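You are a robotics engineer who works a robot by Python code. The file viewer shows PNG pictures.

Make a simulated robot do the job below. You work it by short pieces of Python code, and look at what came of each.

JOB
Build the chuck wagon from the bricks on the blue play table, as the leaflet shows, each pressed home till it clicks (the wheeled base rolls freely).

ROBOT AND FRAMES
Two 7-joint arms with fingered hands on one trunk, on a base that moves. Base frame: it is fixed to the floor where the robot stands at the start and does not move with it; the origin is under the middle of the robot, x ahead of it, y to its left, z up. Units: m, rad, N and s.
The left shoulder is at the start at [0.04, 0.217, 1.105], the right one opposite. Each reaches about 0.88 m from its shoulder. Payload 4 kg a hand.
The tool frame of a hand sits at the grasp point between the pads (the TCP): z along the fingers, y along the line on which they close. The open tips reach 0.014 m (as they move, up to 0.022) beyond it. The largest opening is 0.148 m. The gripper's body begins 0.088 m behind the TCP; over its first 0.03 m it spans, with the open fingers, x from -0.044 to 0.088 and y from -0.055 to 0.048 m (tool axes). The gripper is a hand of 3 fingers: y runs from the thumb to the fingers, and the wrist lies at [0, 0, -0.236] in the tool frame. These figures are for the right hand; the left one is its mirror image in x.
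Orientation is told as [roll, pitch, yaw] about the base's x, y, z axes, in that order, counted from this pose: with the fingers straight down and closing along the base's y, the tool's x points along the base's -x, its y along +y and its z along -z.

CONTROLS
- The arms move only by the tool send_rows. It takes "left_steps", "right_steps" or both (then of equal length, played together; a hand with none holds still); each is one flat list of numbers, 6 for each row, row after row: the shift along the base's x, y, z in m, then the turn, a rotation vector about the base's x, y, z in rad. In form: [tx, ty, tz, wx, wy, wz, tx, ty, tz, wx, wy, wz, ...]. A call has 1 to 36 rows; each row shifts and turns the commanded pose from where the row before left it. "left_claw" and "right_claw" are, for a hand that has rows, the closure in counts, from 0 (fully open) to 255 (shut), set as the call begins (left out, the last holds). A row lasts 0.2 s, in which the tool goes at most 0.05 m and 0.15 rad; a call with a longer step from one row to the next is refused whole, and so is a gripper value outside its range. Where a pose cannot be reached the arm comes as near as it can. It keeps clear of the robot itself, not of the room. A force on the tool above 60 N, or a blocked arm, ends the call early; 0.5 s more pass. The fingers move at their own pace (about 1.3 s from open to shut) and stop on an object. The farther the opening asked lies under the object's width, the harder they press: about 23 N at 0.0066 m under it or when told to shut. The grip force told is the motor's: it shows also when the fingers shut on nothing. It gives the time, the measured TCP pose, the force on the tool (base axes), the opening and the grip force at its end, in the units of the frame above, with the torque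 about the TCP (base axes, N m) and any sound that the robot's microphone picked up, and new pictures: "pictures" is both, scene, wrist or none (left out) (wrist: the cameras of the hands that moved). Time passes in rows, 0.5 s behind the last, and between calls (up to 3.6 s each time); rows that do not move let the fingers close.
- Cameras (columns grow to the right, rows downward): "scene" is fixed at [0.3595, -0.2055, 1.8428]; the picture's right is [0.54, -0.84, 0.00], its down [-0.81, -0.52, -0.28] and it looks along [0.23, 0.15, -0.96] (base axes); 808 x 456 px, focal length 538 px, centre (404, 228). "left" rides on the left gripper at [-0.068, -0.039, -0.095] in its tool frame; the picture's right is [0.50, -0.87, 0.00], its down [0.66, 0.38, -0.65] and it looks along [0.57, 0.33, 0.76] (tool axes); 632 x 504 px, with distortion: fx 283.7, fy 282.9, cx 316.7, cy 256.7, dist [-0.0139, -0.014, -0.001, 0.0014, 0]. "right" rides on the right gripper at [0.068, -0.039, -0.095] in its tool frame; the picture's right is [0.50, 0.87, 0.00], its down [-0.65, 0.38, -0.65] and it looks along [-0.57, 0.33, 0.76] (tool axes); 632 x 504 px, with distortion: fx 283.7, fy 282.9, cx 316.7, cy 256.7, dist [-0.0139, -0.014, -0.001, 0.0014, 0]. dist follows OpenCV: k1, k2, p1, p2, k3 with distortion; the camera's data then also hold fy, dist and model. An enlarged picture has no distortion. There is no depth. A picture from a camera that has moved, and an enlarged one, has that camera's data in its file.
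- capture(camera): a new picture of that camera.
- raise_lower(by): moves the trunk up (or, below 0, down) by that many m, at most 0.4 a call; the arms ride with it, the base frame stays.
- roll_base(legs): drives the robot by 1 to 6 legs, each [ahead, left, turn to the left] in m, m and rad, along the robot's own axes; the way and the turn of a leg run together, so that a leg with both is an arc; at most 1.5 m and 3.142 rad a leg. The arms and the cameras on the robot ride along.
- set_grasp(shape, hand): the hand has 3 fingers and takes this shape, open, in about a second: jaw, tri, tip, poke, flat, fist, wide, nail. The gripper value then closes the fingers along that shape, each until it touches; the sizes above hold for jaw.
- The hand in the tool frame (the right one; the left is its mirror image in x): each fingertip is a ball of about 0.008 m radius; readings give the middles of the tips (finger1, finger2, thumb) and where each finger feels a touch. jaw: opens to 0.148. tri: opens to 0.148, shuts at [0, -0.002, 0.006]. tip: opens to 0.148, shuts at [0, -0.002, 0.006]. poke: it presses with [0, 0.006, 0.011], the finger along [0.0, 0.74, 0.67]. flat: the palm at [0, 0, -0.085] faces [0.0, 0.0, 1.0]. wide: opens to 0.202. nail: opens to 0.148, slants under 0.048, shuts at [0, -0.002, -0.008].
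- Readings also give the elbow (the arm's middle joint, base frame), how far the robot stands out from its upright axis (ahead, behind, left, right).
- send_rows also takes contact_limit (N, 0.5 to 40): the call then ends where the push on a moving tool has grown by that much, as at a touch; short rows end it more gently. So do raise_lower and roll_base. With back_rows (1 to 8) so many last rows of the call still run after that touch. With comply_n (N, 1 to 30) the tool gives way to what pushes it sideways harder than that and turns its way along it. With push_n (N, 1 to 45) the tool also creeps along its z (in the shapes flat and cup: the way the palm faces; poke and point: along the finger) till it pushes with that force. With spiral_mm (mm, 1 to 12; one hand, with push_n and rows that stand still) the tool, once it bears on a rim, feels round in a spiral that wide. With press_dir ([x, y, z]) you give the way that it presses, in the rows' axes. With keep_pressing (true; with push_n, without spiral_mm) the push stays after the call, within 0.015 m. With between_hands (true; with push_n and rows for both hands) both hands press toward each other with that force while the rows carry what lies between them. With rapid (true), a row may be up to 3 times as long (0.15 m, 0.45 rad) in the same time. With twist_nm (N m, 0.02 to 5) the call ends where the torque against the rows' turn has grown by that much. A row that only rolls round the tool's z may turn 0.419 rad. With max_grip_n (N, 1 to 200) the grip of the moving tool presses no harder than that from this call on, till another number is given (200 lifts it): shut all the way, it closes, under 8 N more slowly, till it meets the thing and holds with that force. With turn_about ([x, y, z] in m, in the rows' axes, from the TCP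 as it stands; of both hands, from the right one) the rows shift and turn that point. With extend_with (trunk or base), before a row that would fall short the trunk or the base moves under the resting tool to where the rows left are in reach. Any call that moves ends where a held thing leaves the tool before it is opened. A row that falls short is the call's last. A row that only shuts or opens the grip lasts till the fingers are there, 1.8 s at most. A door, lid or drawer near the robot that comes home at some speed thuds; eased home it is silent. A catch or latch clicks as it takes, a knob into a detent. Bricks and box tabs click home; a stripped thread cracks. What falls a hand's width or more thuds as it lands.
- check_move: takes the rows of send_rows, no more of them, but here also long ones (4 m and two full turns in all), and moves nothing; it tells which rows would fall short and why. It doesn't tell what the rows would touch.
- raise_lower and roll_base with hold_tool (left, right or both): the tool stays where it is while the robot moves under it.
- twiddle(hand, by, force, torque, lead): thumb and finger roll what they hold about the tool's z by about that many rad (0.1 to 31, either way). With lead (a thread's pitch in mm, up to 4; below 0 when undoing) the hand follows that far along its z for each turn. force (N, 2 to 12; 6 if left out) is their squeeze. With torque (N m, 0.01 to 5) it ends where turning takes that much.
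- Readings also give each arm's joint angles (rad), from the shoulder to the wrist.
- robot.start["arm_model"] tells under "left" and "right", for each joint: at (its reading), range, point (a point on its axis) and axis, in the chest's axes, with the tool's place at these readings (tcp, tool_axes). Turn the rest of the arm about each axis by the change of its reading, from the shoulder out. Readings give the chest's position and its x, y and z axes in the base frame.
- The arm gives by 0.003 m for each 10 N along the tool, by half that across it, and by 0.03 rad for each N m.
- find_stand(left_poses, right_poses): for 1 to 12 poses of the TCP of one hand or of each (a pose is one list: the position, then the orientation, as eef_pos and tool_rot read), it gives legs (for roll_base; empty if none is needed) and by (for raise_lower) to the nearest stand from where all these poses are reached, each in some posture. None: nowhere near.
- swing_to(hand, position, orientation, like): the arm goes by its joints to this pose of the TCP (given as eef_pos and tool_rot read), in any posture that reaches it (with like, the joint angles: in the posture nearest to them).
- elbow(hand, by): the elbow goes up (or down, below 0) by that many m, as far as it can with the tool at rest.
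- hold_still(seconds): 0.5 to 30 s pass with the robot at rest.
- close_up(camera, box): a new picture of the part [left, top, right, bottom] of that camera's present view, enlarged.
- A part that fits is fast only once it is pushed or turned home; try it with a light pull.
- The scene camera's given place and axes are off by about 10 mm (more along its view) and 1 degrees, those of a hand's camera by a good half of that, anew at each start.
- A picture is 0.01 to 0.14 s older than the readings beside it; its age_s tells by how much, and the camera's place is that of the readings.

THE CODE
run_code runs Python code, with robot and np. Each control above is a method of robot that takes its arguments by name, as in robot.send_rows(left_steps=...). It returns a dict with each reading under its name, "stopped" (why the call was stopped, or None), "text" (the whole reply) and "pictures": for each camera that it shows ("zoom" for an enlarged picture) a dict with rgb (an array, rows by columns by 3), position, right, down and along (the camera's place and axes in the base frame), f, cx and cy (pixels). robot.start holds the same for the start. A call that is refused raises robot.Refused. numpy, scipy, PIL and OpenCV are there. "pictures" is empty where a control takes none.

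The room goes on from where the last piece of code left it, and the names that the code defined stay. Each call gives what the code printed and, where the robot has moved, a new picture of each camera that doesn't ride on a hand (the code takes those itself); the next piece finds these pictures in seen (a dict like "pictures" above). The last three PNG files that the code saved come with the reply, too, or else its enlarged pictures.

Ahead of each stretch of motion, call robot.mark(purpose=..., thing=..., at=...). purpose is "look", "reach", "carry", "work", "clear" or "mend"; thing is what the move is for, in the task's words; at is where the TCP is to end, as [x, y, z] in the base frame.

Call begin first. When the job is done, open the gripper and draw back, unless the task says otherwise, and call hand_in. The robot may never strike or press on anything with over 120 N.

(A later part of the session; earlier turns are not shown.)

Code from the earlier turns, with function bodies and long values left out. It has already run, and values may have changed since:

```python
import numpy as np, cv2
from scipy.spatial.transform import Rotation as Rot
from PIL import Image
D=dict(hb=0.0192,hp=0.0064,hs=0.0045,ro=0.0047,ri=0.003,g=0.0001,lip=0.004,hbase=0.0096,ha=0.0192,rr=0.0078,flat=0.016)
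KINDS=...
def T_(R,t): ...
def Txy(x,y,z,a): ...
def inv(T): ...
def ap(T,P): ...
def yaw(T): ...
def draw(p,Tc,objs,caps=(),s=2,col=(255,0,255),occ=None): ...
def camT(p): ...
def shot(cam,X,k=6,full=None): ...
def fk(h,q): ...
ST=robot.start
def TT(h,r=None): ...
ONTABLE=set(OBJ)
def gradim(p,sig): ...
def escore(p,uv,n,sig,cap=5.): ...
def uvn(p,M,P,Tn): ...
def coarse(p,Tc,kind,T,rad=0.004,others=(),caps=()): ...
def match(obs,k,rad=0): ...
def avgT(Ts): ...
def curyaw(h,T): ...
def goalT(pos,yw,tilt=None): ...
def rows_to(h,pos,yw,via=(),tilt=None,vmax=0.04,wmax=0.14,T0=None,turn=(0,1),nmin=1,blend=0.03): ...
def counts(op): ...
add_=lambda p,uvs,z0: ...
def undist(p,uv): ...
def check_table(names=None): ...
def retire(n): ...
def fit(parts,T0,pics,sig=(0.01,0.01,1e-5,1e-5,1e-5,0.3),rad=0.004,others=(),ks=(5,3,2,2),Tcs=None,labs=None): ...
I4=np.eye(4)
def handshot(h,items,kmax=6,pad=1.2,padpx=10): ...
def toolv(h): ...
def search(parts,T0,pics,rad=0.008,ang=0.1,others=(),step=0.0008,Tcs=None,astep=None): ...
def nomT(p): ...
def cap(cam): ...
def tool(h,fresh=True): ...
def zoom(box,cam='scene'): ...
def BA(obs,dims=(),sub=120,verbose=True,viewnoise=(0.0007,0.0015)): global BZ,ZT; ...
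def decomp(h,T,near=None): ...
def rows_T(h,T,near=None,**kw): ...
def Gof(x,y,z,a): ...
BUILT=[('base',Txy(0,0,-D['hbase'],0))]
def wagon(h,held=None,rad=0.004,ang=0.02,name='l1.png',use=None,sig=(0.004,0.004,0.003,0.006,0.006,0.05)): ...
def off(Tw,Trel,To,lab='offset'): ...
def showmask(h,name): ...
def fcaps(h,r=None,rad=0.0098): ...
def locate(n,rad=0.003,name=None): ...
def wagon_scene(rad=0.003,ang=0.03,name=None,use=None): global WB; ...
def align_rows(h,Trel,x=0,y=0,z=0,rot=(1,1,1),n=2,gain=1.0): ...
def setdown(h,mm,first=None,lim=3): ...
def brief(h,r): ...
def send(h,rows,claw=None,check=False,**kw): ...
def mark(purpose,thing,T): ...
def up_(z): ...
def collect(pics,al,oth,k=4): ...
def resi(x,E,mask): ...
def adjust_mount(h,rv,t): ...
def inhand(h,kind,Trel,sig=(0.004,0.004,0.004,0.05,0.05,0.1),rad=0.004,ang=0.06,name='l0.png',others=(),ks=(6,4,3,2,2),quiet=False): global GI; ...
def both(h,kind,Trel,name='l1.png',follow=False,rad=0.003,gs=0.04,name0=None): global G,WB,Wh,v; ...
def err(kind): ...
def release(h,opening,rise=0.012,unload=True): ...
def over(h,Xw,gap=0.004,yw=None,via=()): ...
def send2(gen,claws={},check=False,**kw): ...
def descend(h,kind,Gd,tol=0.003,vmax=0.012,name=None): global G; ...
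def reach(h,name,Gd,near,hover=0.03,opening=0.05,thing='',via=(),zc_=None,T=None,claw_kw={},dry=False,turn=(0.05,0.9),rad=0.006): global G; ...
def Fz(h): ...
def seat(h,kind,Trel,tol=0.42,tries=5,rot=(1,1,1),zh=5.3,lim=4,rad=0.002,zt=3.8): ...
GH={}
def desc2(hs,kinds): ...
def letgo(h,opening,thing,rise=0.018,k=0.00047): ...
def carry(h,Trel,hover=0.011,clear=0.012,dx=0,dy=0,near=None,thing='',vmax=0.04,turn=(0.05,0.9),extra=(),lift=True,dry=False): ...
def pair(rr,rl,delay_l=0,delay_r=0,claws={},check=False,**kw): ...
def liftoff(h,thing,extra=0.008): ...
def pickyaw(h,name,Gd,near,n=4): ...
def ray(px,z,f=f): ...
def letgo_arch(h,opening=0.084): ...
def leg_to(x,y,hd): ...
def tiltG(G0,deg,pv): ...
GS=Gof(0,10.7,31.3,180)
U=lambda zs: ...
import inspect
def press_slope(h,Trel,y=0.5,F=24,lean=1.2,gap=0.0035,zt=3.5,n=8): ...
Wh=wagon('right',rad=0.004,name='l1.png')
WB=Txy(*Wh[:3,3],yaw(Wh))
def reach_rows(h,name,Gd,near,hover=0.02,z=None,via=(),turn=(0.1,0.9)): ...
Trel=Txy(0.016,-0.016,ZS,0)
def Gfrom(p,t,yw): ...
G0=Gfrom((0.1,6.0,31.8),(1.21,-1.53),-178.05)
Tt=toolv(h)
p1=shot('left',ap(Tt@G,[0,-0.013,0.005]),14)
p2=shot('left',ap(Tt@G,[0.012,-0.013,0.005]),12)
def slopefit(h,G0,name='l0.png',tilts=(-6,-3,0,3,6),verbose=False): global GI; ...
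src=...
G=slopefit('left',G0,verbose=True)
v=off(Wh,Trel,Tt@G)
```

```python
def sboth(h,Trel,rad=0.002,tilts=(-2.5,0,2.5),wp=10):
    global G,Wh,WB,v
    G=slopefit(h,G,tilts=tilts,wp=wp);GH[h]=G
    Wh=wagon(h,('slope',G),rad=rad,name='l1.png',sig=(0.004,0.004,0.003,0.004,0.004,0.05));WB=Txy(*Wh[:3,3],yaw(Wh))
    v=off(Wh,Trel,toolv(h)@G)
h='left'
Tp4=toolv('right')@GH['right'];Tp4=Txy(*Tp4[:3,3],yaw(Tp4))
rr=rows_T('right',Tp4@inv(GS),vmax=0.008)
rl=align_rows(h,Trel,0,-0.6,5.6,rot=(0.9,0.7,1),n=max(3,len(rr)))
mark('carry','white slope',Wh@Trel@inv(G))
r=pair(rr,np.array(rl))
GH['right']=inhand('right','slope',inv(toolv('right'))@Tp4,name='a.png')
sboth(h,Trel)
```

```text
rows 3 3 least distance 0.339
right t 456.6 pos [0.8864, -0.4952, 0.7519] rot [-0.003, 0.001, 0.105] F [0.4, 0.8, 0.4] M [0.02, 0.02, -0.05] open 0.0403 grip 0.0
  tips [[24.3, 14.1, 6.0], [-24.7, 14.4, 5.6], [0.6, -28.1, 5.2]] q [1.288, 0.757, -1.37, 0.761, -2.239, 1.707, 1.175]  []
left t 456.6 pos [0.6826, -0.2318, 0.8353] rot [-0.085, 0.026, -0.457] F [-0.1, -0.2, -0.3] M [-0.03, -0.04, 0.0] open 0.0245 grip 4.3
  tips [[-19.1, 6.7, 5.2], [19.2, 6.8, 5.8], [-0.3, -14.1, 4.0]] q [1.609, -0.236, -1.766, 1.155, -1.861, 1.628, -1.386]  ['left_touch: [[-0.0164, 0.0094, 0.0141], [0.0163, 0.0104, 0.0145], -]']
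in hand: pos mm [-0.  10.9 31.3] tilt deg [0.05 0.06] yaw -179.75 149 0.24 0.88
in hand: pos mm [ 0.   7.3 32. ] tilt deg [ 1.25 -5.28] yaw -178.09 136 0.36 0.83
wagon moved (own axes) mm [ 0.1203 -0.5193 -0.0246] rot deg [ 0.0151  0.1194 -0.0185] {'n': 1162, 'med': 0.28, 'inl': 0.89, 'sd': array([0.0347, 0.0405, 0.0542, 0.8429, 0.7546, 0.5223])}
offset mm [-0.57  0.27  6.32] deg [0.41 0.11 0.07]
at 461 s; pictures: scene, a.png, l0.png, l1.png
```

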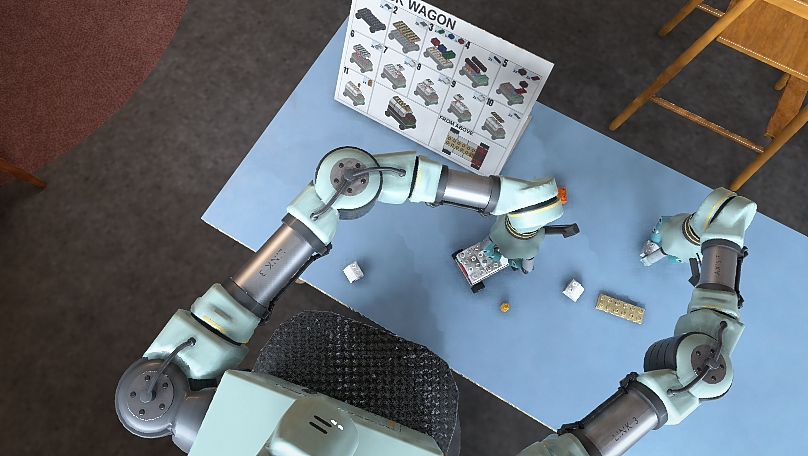

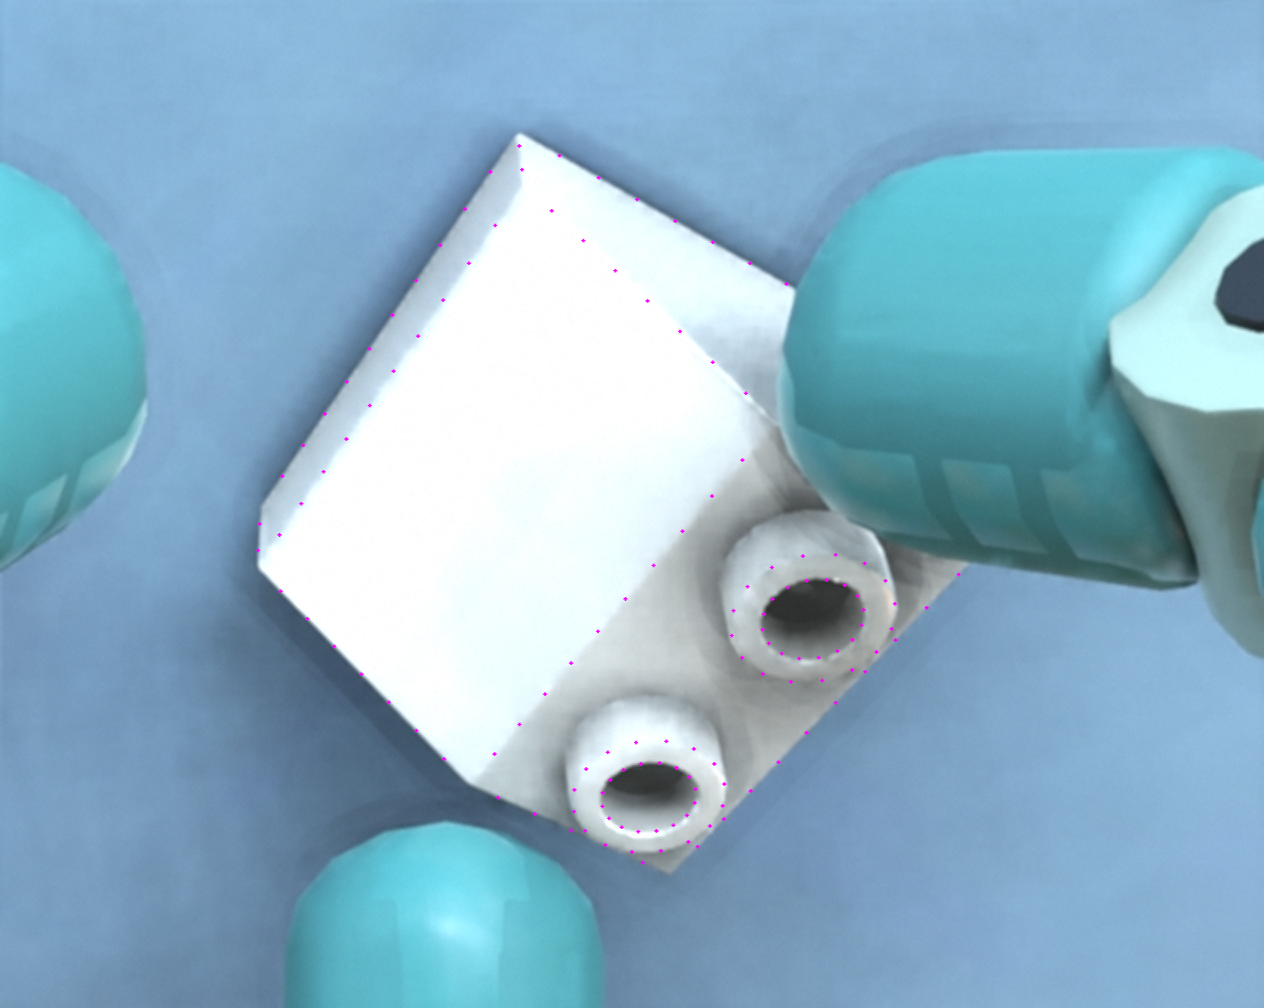

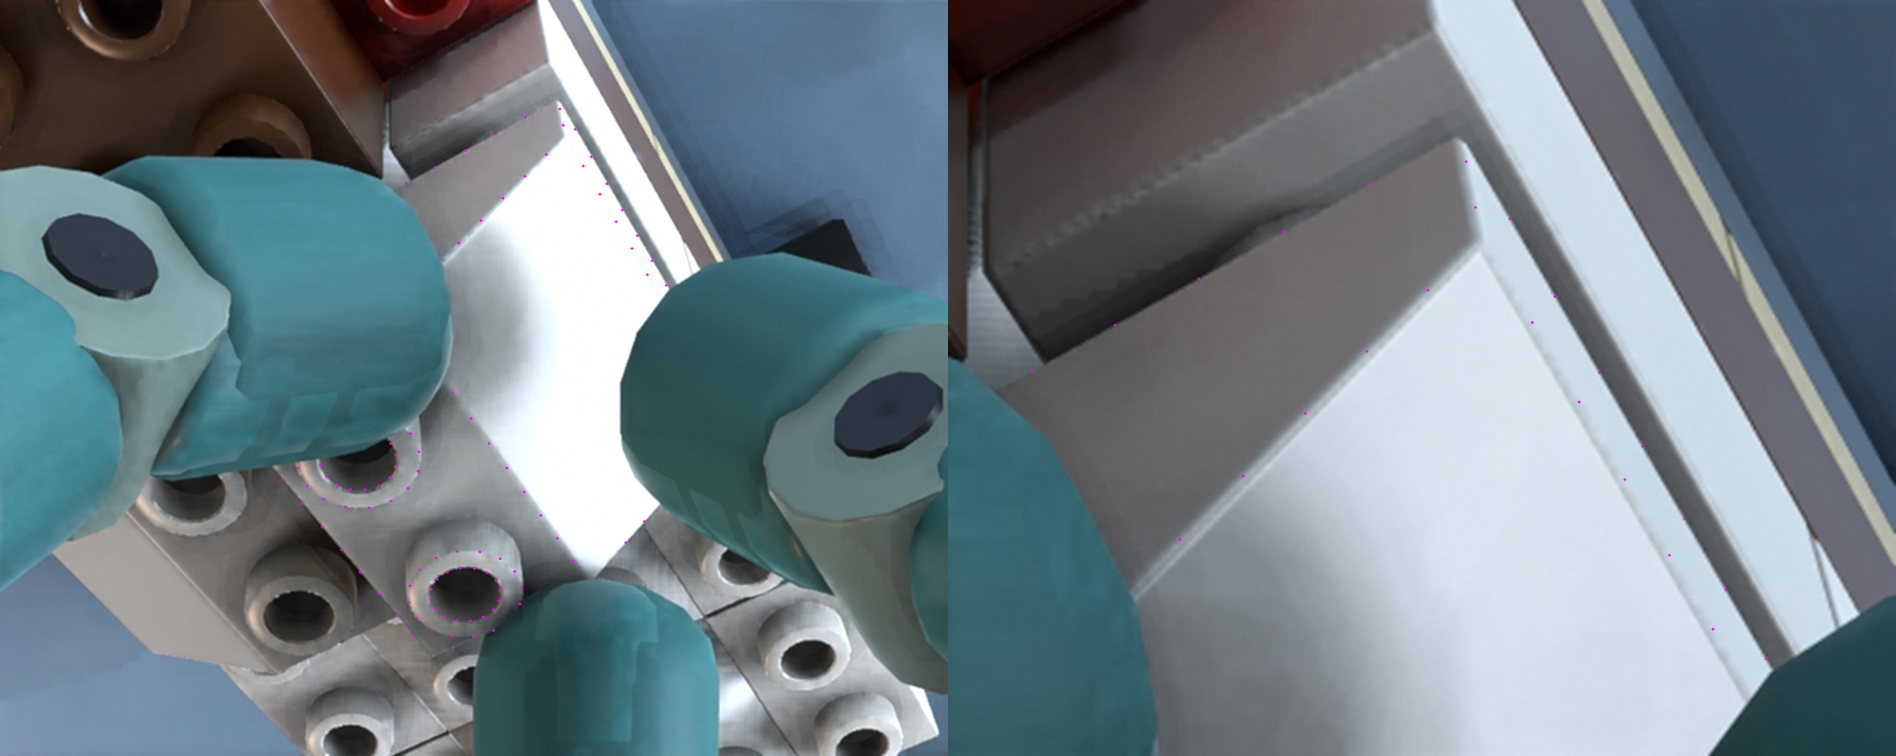

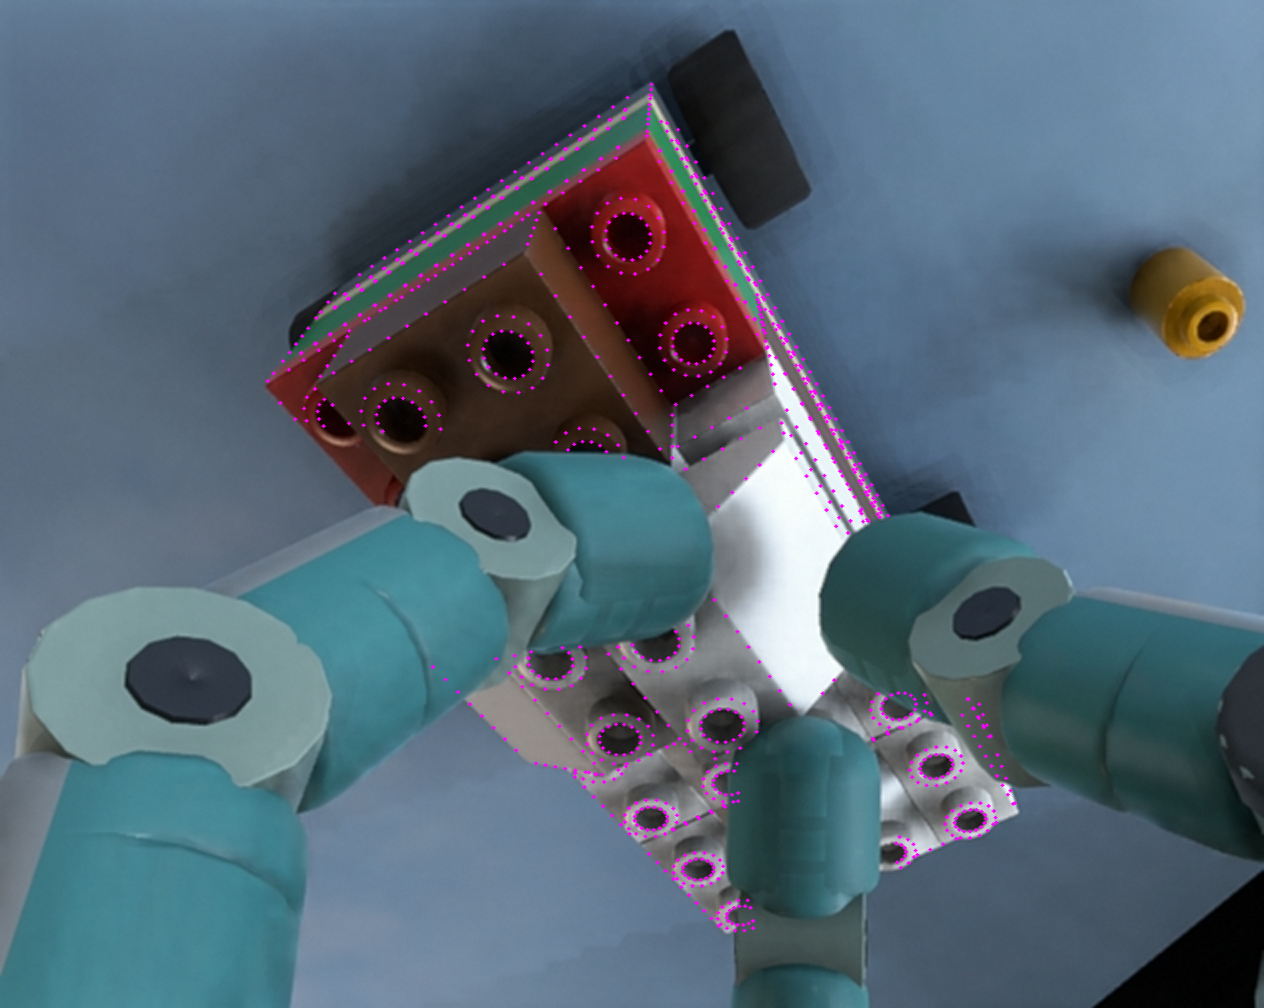

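```python
def engage(h,Trel,x=0,y=0,gain=0.9,z=2.5,lim=4,rot=(0,0,0.7)):
    a=align_rows(h,Trel,x,y,min(v[2],5.2),rot=rot,n=2,gain=gain)
    dz=(min(v[2],5.2)-z)/1000
    return send(h,a+[[0,0,-dz/3,0,0,0]]*3,contact_limit=lim)
r=engage(h,Trel,0,-0.05)
sboth(h,Trel)
```

```text
left t 464.3 pos [0.6837, -0.2321, 0.8324] rot [-0.084, 0.026, -0.456] F [0.0, -0.2, 2.3] M [0.03, -0.02, -0.02] open 0.0245 grip 4.7
  tips [[-19.1, 6.7, 5.2], [19.2, 6.8, 5.8], [-0.3, -14.1, 4.0]] q [1.604, -0.239, -1.77, 1.148, -1.864, 1.625, -1.386]  ['left_touch: [[-0.0167, 0.009, 0.0139], [0.0153, 0.0106, 0.0145], -]']
in hand: pos mm [ 0.2  7.5 32.1] tilt deg [ 0.99 -5.49] yaw -178.09 137 0.3 0.85
wagon moved (own axes) mm [-0.0695  0.2456 -0.1077] rot deg [0.026  0.1217 0.0326] {'n': 1135, 'med': 0.27, 'inl': 0.9, 'sd': array([0.0346, 0.0401, 0.0531, 0.8317, 0.736 , 0.5228])}
offset mm [0.09 0.09 3.13] deg [0.67 0.36 0.06]
at 467 s; pictures: scene, l0.png, l1.png
```

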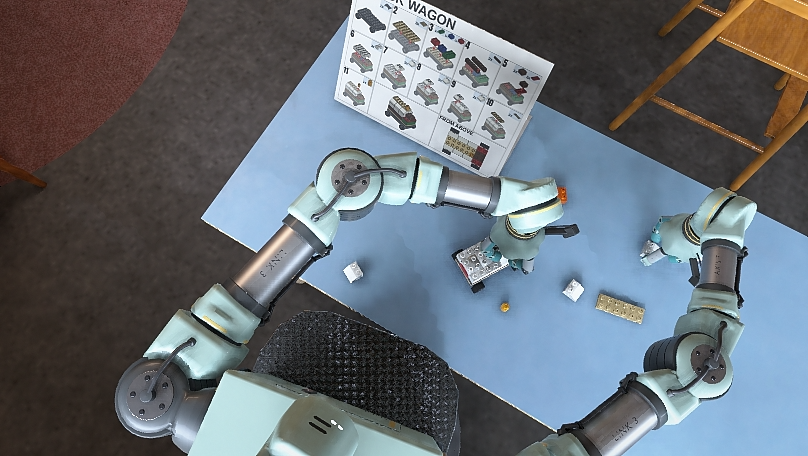

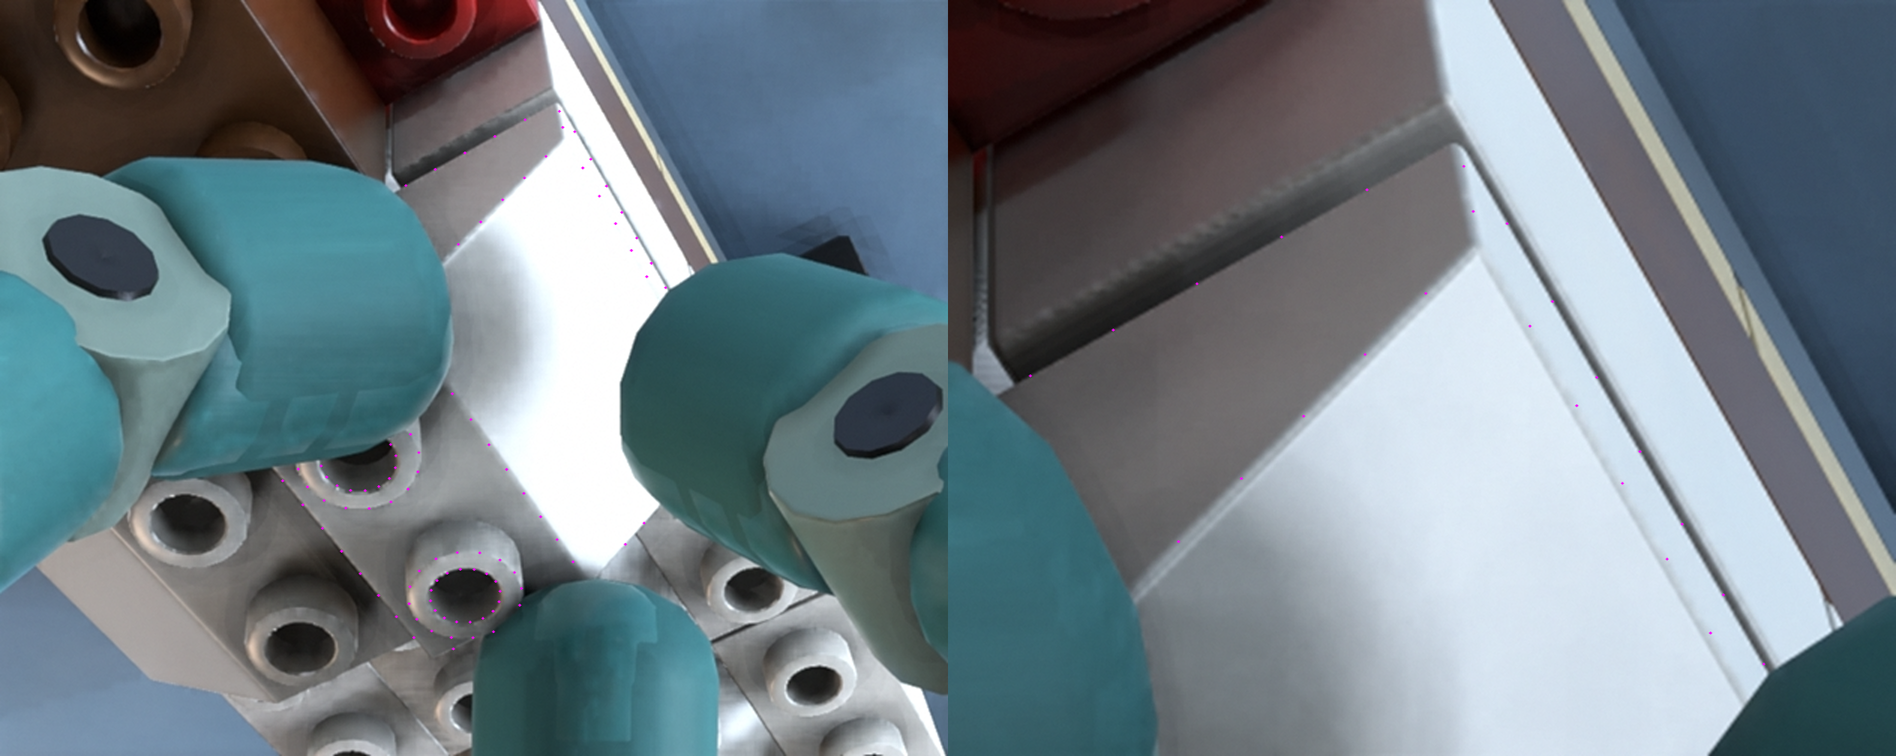

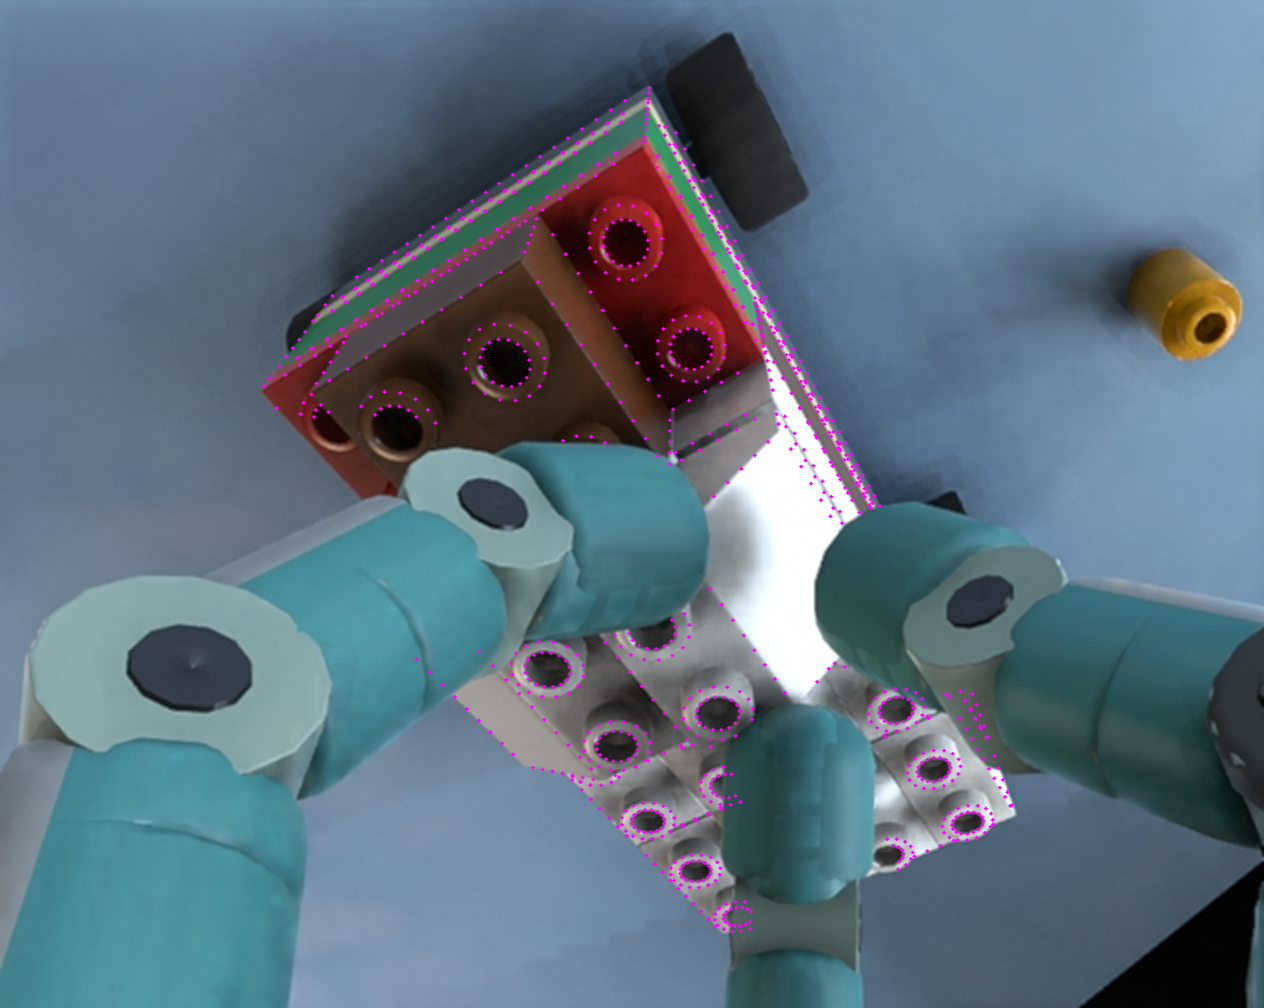

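```python
Tp=toolv(h)@G
mark('clear','white slope',toolv(h)[:3,3]+up_(0.011))
r=pair(np.zeros((4,6)),U([0,0.7,3.8,6.5]),claws={'left':counts(0.032),'right':counts(0.016)},max_grip_n=5)
G=inv(toolv(h))@Tp
sboth(h,Trel,wp=3)
```

```text
rows 4 4 least distance 0.344
right t 474.0 pos [0.8865, -0.495, 0.752] rot [-0.001, 0.001, 0.105] F [-0.4, 0.0, 1.2] M [-0.02, 0.0, -0.03] open 0.0285 grip 5.1
  tips [[20.1, 9.1, 5.2], [-19.3, 8.1, 4.4], [0.0, -18.0, 3.8]] q [1.288, 0.756, -1.37, 0.759, -2.239, 1.707, 1.173]  ['right_touch: [[0.0164, 0.0108, 0.0139], [-0.0154, 0.0102, 0.0139], -]']
left t 474.0 pos [0.6826, -0.2313, 0.8405] rot [-0.085, 0.027, -0.458] F [-0.9, -0.1, -0.3] M [0.0, -0.05, -0.01] open 0.0327 grip 0.1
  tips [[-20.8, 11.3, 6.0], [21.1, 12.4, 5.8], [-0.3, -24.3, 6.1]] q [1.621, -0.237, -1.763, 1.154, -1.854, 1.637, -1.391]  []
in hand: pos mm [-0.2  8.7 41.8] tilt deg [ 1.12 -5.2 ] yaw -178.05 160 0.38 0.82
wagon moved (own axes) mm [-0.7792 -0.3843 -0.5342] rot deg [0.0454 0.1384 0.0211] {'n': 1373, 'med': 0.26, 'inl': 0.9, 'sd': array([0.0328, 0.0364, 0.0517, 0.7907, 0.6955, 0.4504])}
offset mm [0.13 0.06 3.14] deg [ 0.3   0.24 -0.01]
at 477 s; pictures: scene, l0.png, l1.png
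```

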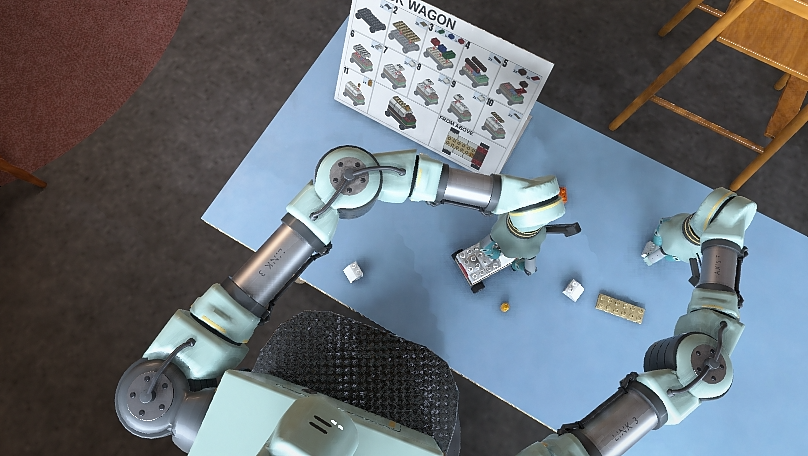

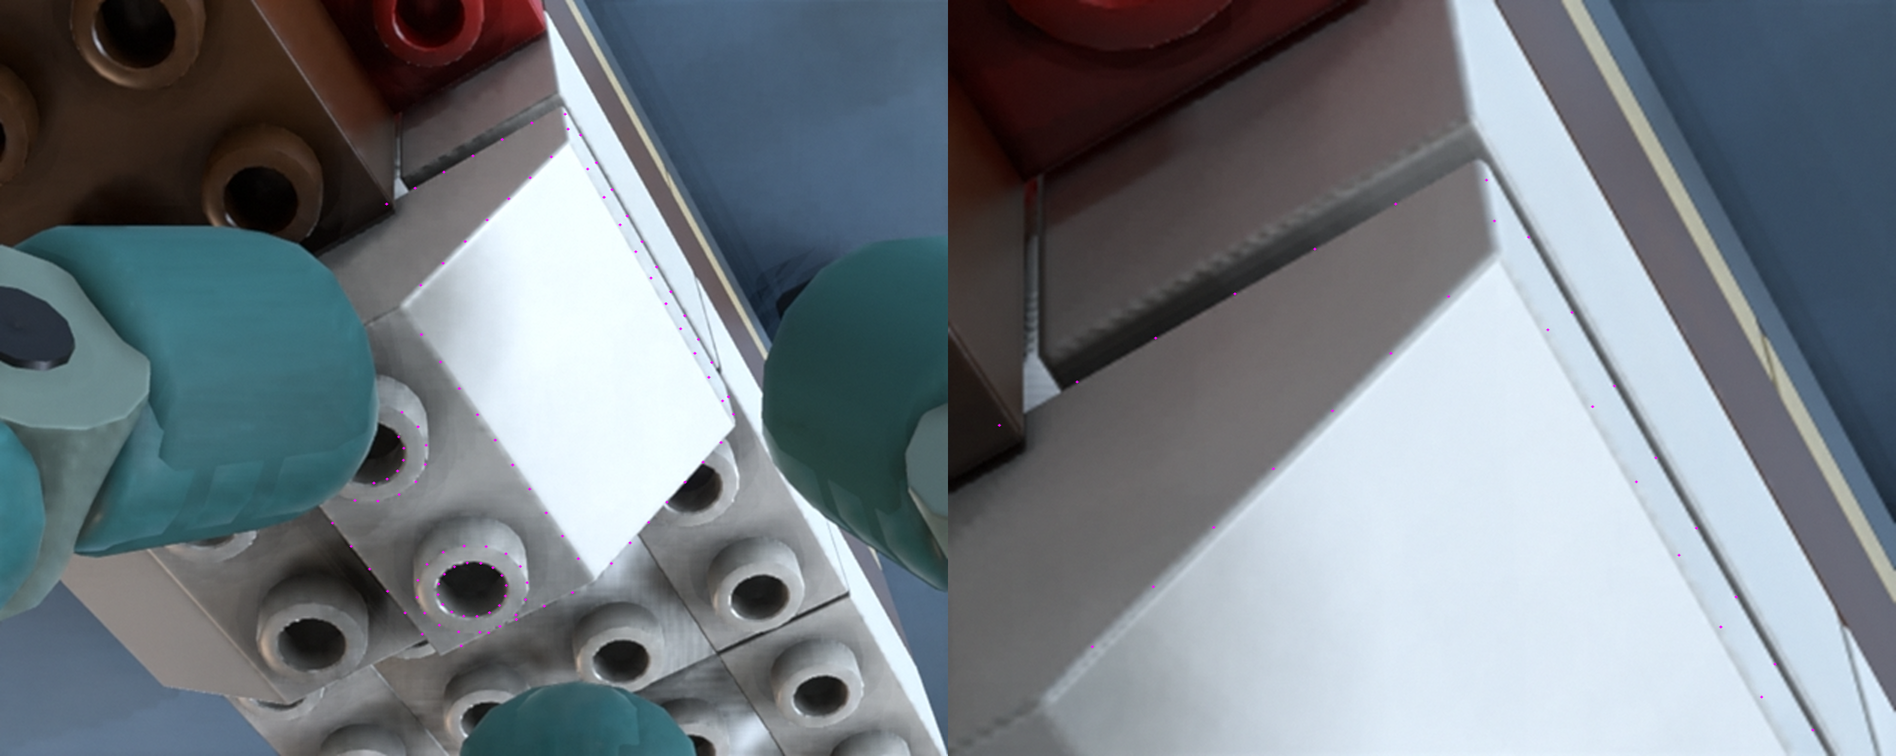

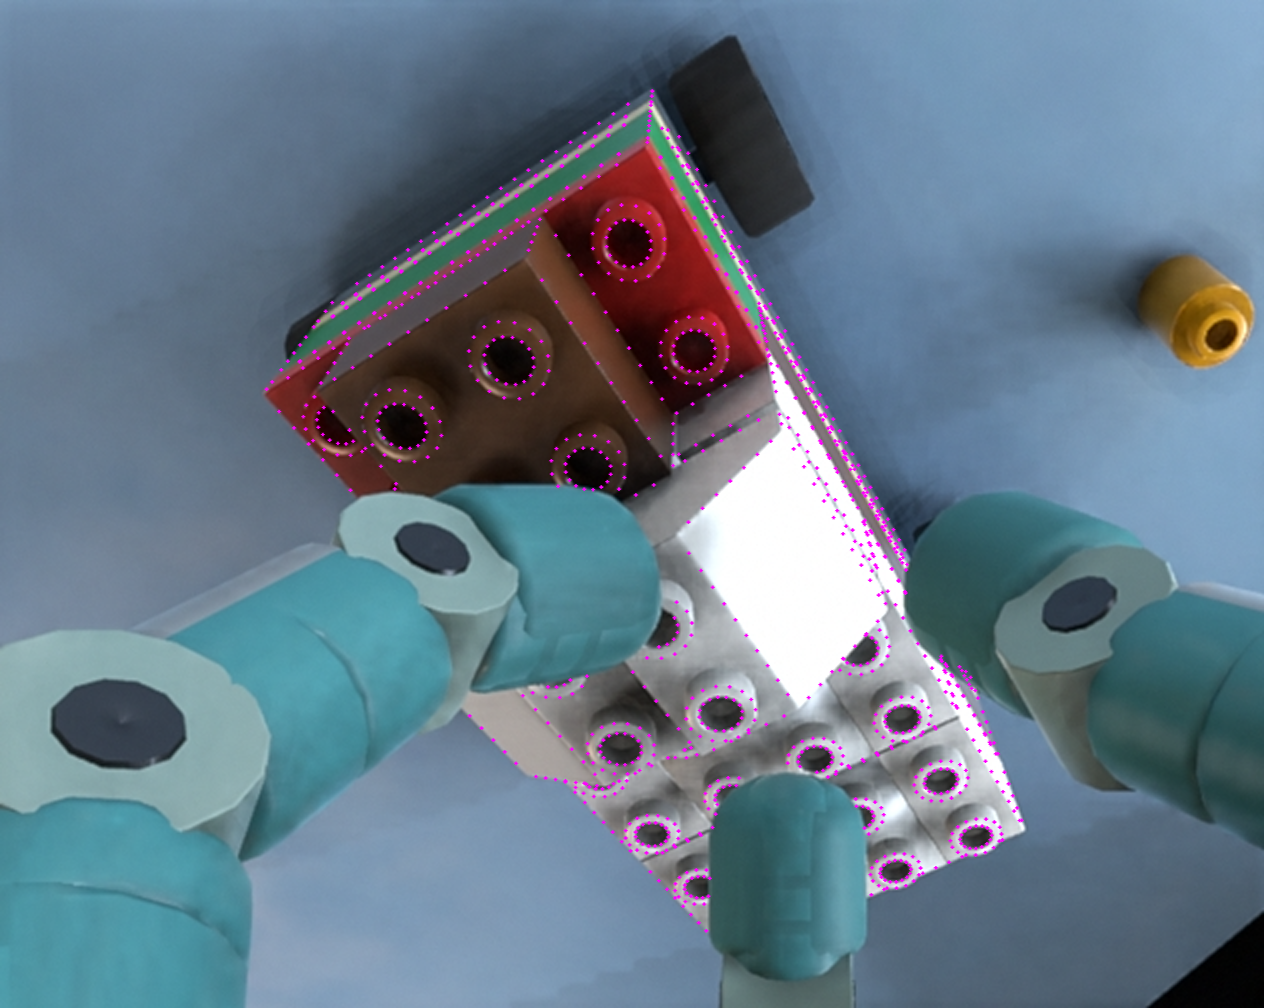

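```python
r=press_slope(h,Trel,y=2.5,F=30,lean=1.5,zt=3.2)
def seamshot(h,Trel,name='a.png'):
    global Wh,WB
    Wh=wagon(h,('slope',inv(toolv(h))@WB@Trel),rad=0.004,name='l1.png');WB=Txy(*Wh[:3,3],yaw(Wh))
    p=shot(h,ap(Wh@Trel,[0.010*(1 if h=='left' else -1),-0.012,0.004]),10)
    Image.fromarray(p['rgb']).save(name)
seamshot(h,Trel)
```

```text
left t 479.4 pos [0.6847, -0.224, 0.8409] rot [-0.001, -0.003, -0.462] F [0.1, 0.1, 0.1] M [0.0, 0.02, -0.02] open 0.0 grip 15.1
  tips [[-5.7, 3.7, 6.1], [6.2, 3.9, 4.9], [-0.7, -6.0, 5.4]] q [1.649, -0.244, -1.798, 1.203, -1.902, 1.632, -1.333]  []
left t 481.9 pos [0.6872, -0.225, 0.8338] rot [0.004, -0.013, -0.46] F [1.9, 2.4, 29.7] M [0.08, -0.07, -0.06] open 0.0 grip 15.3
  tips [[-5.0, 2.8, 6.2], [5.1, 3.5, 4.6], [-0.7, -6.0, 5.4]] q [1.634, -0.253, -1.808, 1.183, -1.913, 1.614, -1.33]  ['left_touch: [-, [0.0017, 0.0024, 0.0089], -]', 'heard: click']
wagon moved (own axes) mm [3.9868 0.9485 0.8529] rot deg [ 0.1139  0.1109 -0.007 ] {'n': 1141, 'med': 0.31, 'inl': 0.87, 'sd': array([0.0327, 0.0377, 0.0649, 0.8463, 0.739 , 0.544 ])}
at 485 s; pictures: scene, l1.png, a.png
```

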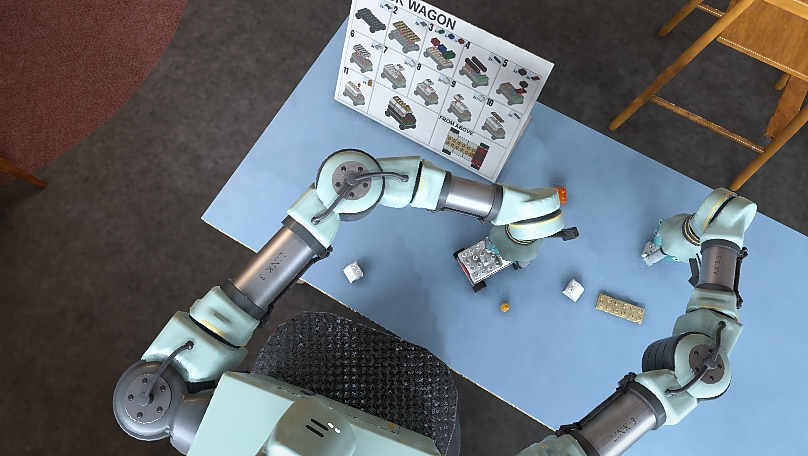

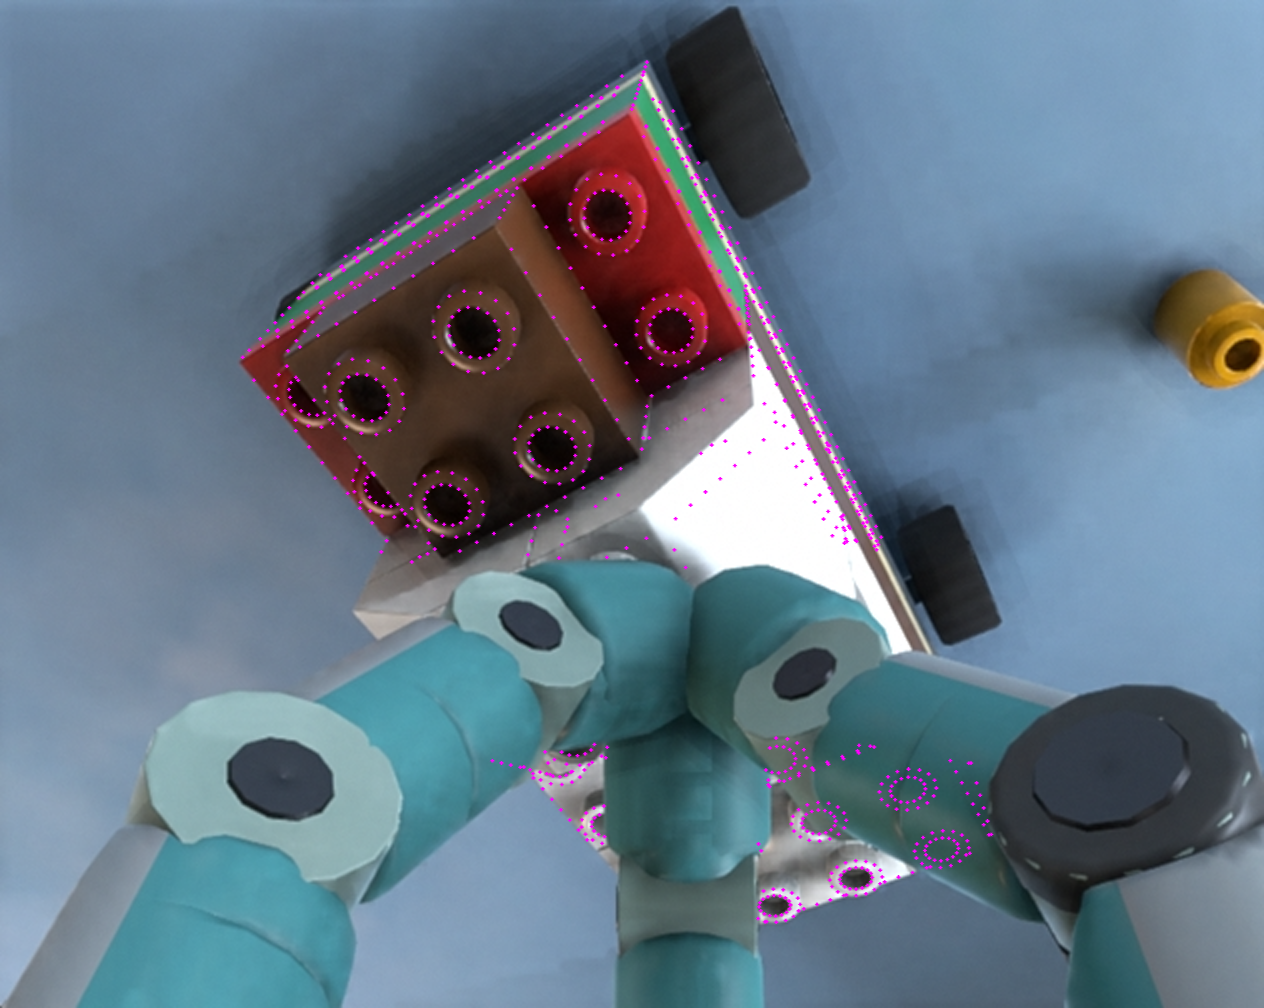

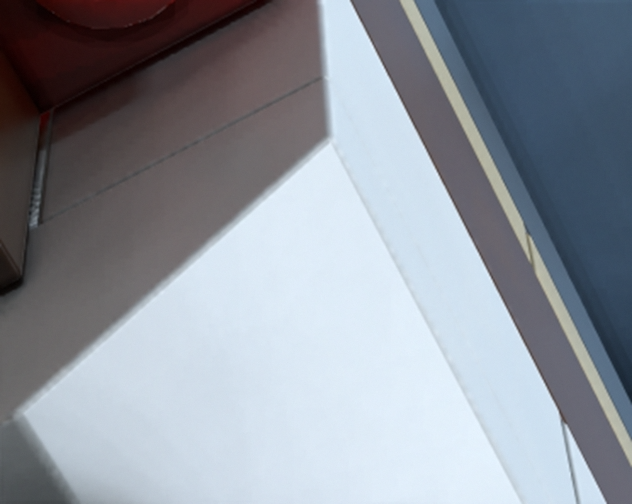

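```python
BUILT.append(('slope',Trel));ONTABLE.discard('s1')
cap('right');GH['right']=slopefit('right',GH['right']@Txy(0,-0.004,0,0),wp=2,name='a.png')
print(ST['right_fingertips'],ST['right_opening'])
d=0.00047*Fz('left')*1000
mark('clear','white slope',toolv('left')[:3,3]+up_(0.01))
r=pair(U([1.5,3.5,6]),U([d*0.55,d*0.45+1,10]))
Wh=wagon('left',rad=0.006,name='l1.png');WB=Txy(*Wh[:3,3],yaw(Wh))
GH['right']=slopefit('right',GH['right'],wp=5)
```

```text
in hand: pos mm [ 0.2  7.6 31.3] tilt deg [ 0.72 -0.54] yaw -178.37 138 0.25 0.84
[[0.0201, 0.0091, 0.0052], [-0.0193, 0.0081, 0.0044], [0.0, -0.018, 0.0038]] 0.0285
rows 3 3 least distance 0.347
right t 489.2 pos [0.8868, -0.4948, 0.7626] rot [-0.001, 0.001, 0.107] F [0.1, 0.1, -0.7] M [-0.02, 0.02, 0.02] open 0.0285 grip 5.1
  tips [[20.1, 9.1, 5.2], [-19.3, 8.1, 4.4], [0.0, -18.0, 3.8]] q [1.309, 0.766, -1.379, 0.784, -2.243, 1.73, 1.176]  ['right_touch: [[0.0162, 0.0114, 0.0146], [-0.0149, 0.011, 0.0142], -]']
left t 489.2 pos [0.6857, -0.2262, 0.8443] rot [-0.002, -0.002, -0.462] F [0.0, 1.4, 1.0] M [0.03, 0.0, 0.03] open 0.0 grip 15.0
  tips [[-5.2, 4.1, 7.3], [5.9, 3.9, 5.9], [-0.7, -6.0, 5.4]] q [1.658, -0.248, -1.798, 1.201, -1.892, 1.632, -1.332]  []
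wagon moved (own axes) mm [-2.1421 -0.822  -0.4646] rot deg [0.0788 0.0579 0.0065] {'n': 1105, 'med': 0.3, 'inl': 0.89, 'sd': array([0.0335, 0.0383, 0.0858, 0.8492, 0.7428, 0.5869])}
in hand: pos mm [ 0.2  7.7 31.4] tilt deg [ 0.5  -0.69] yaw -178.44 147 0.33 0.86
at 493 s; pictures: scene, a.png, l1.png, l0.png
```

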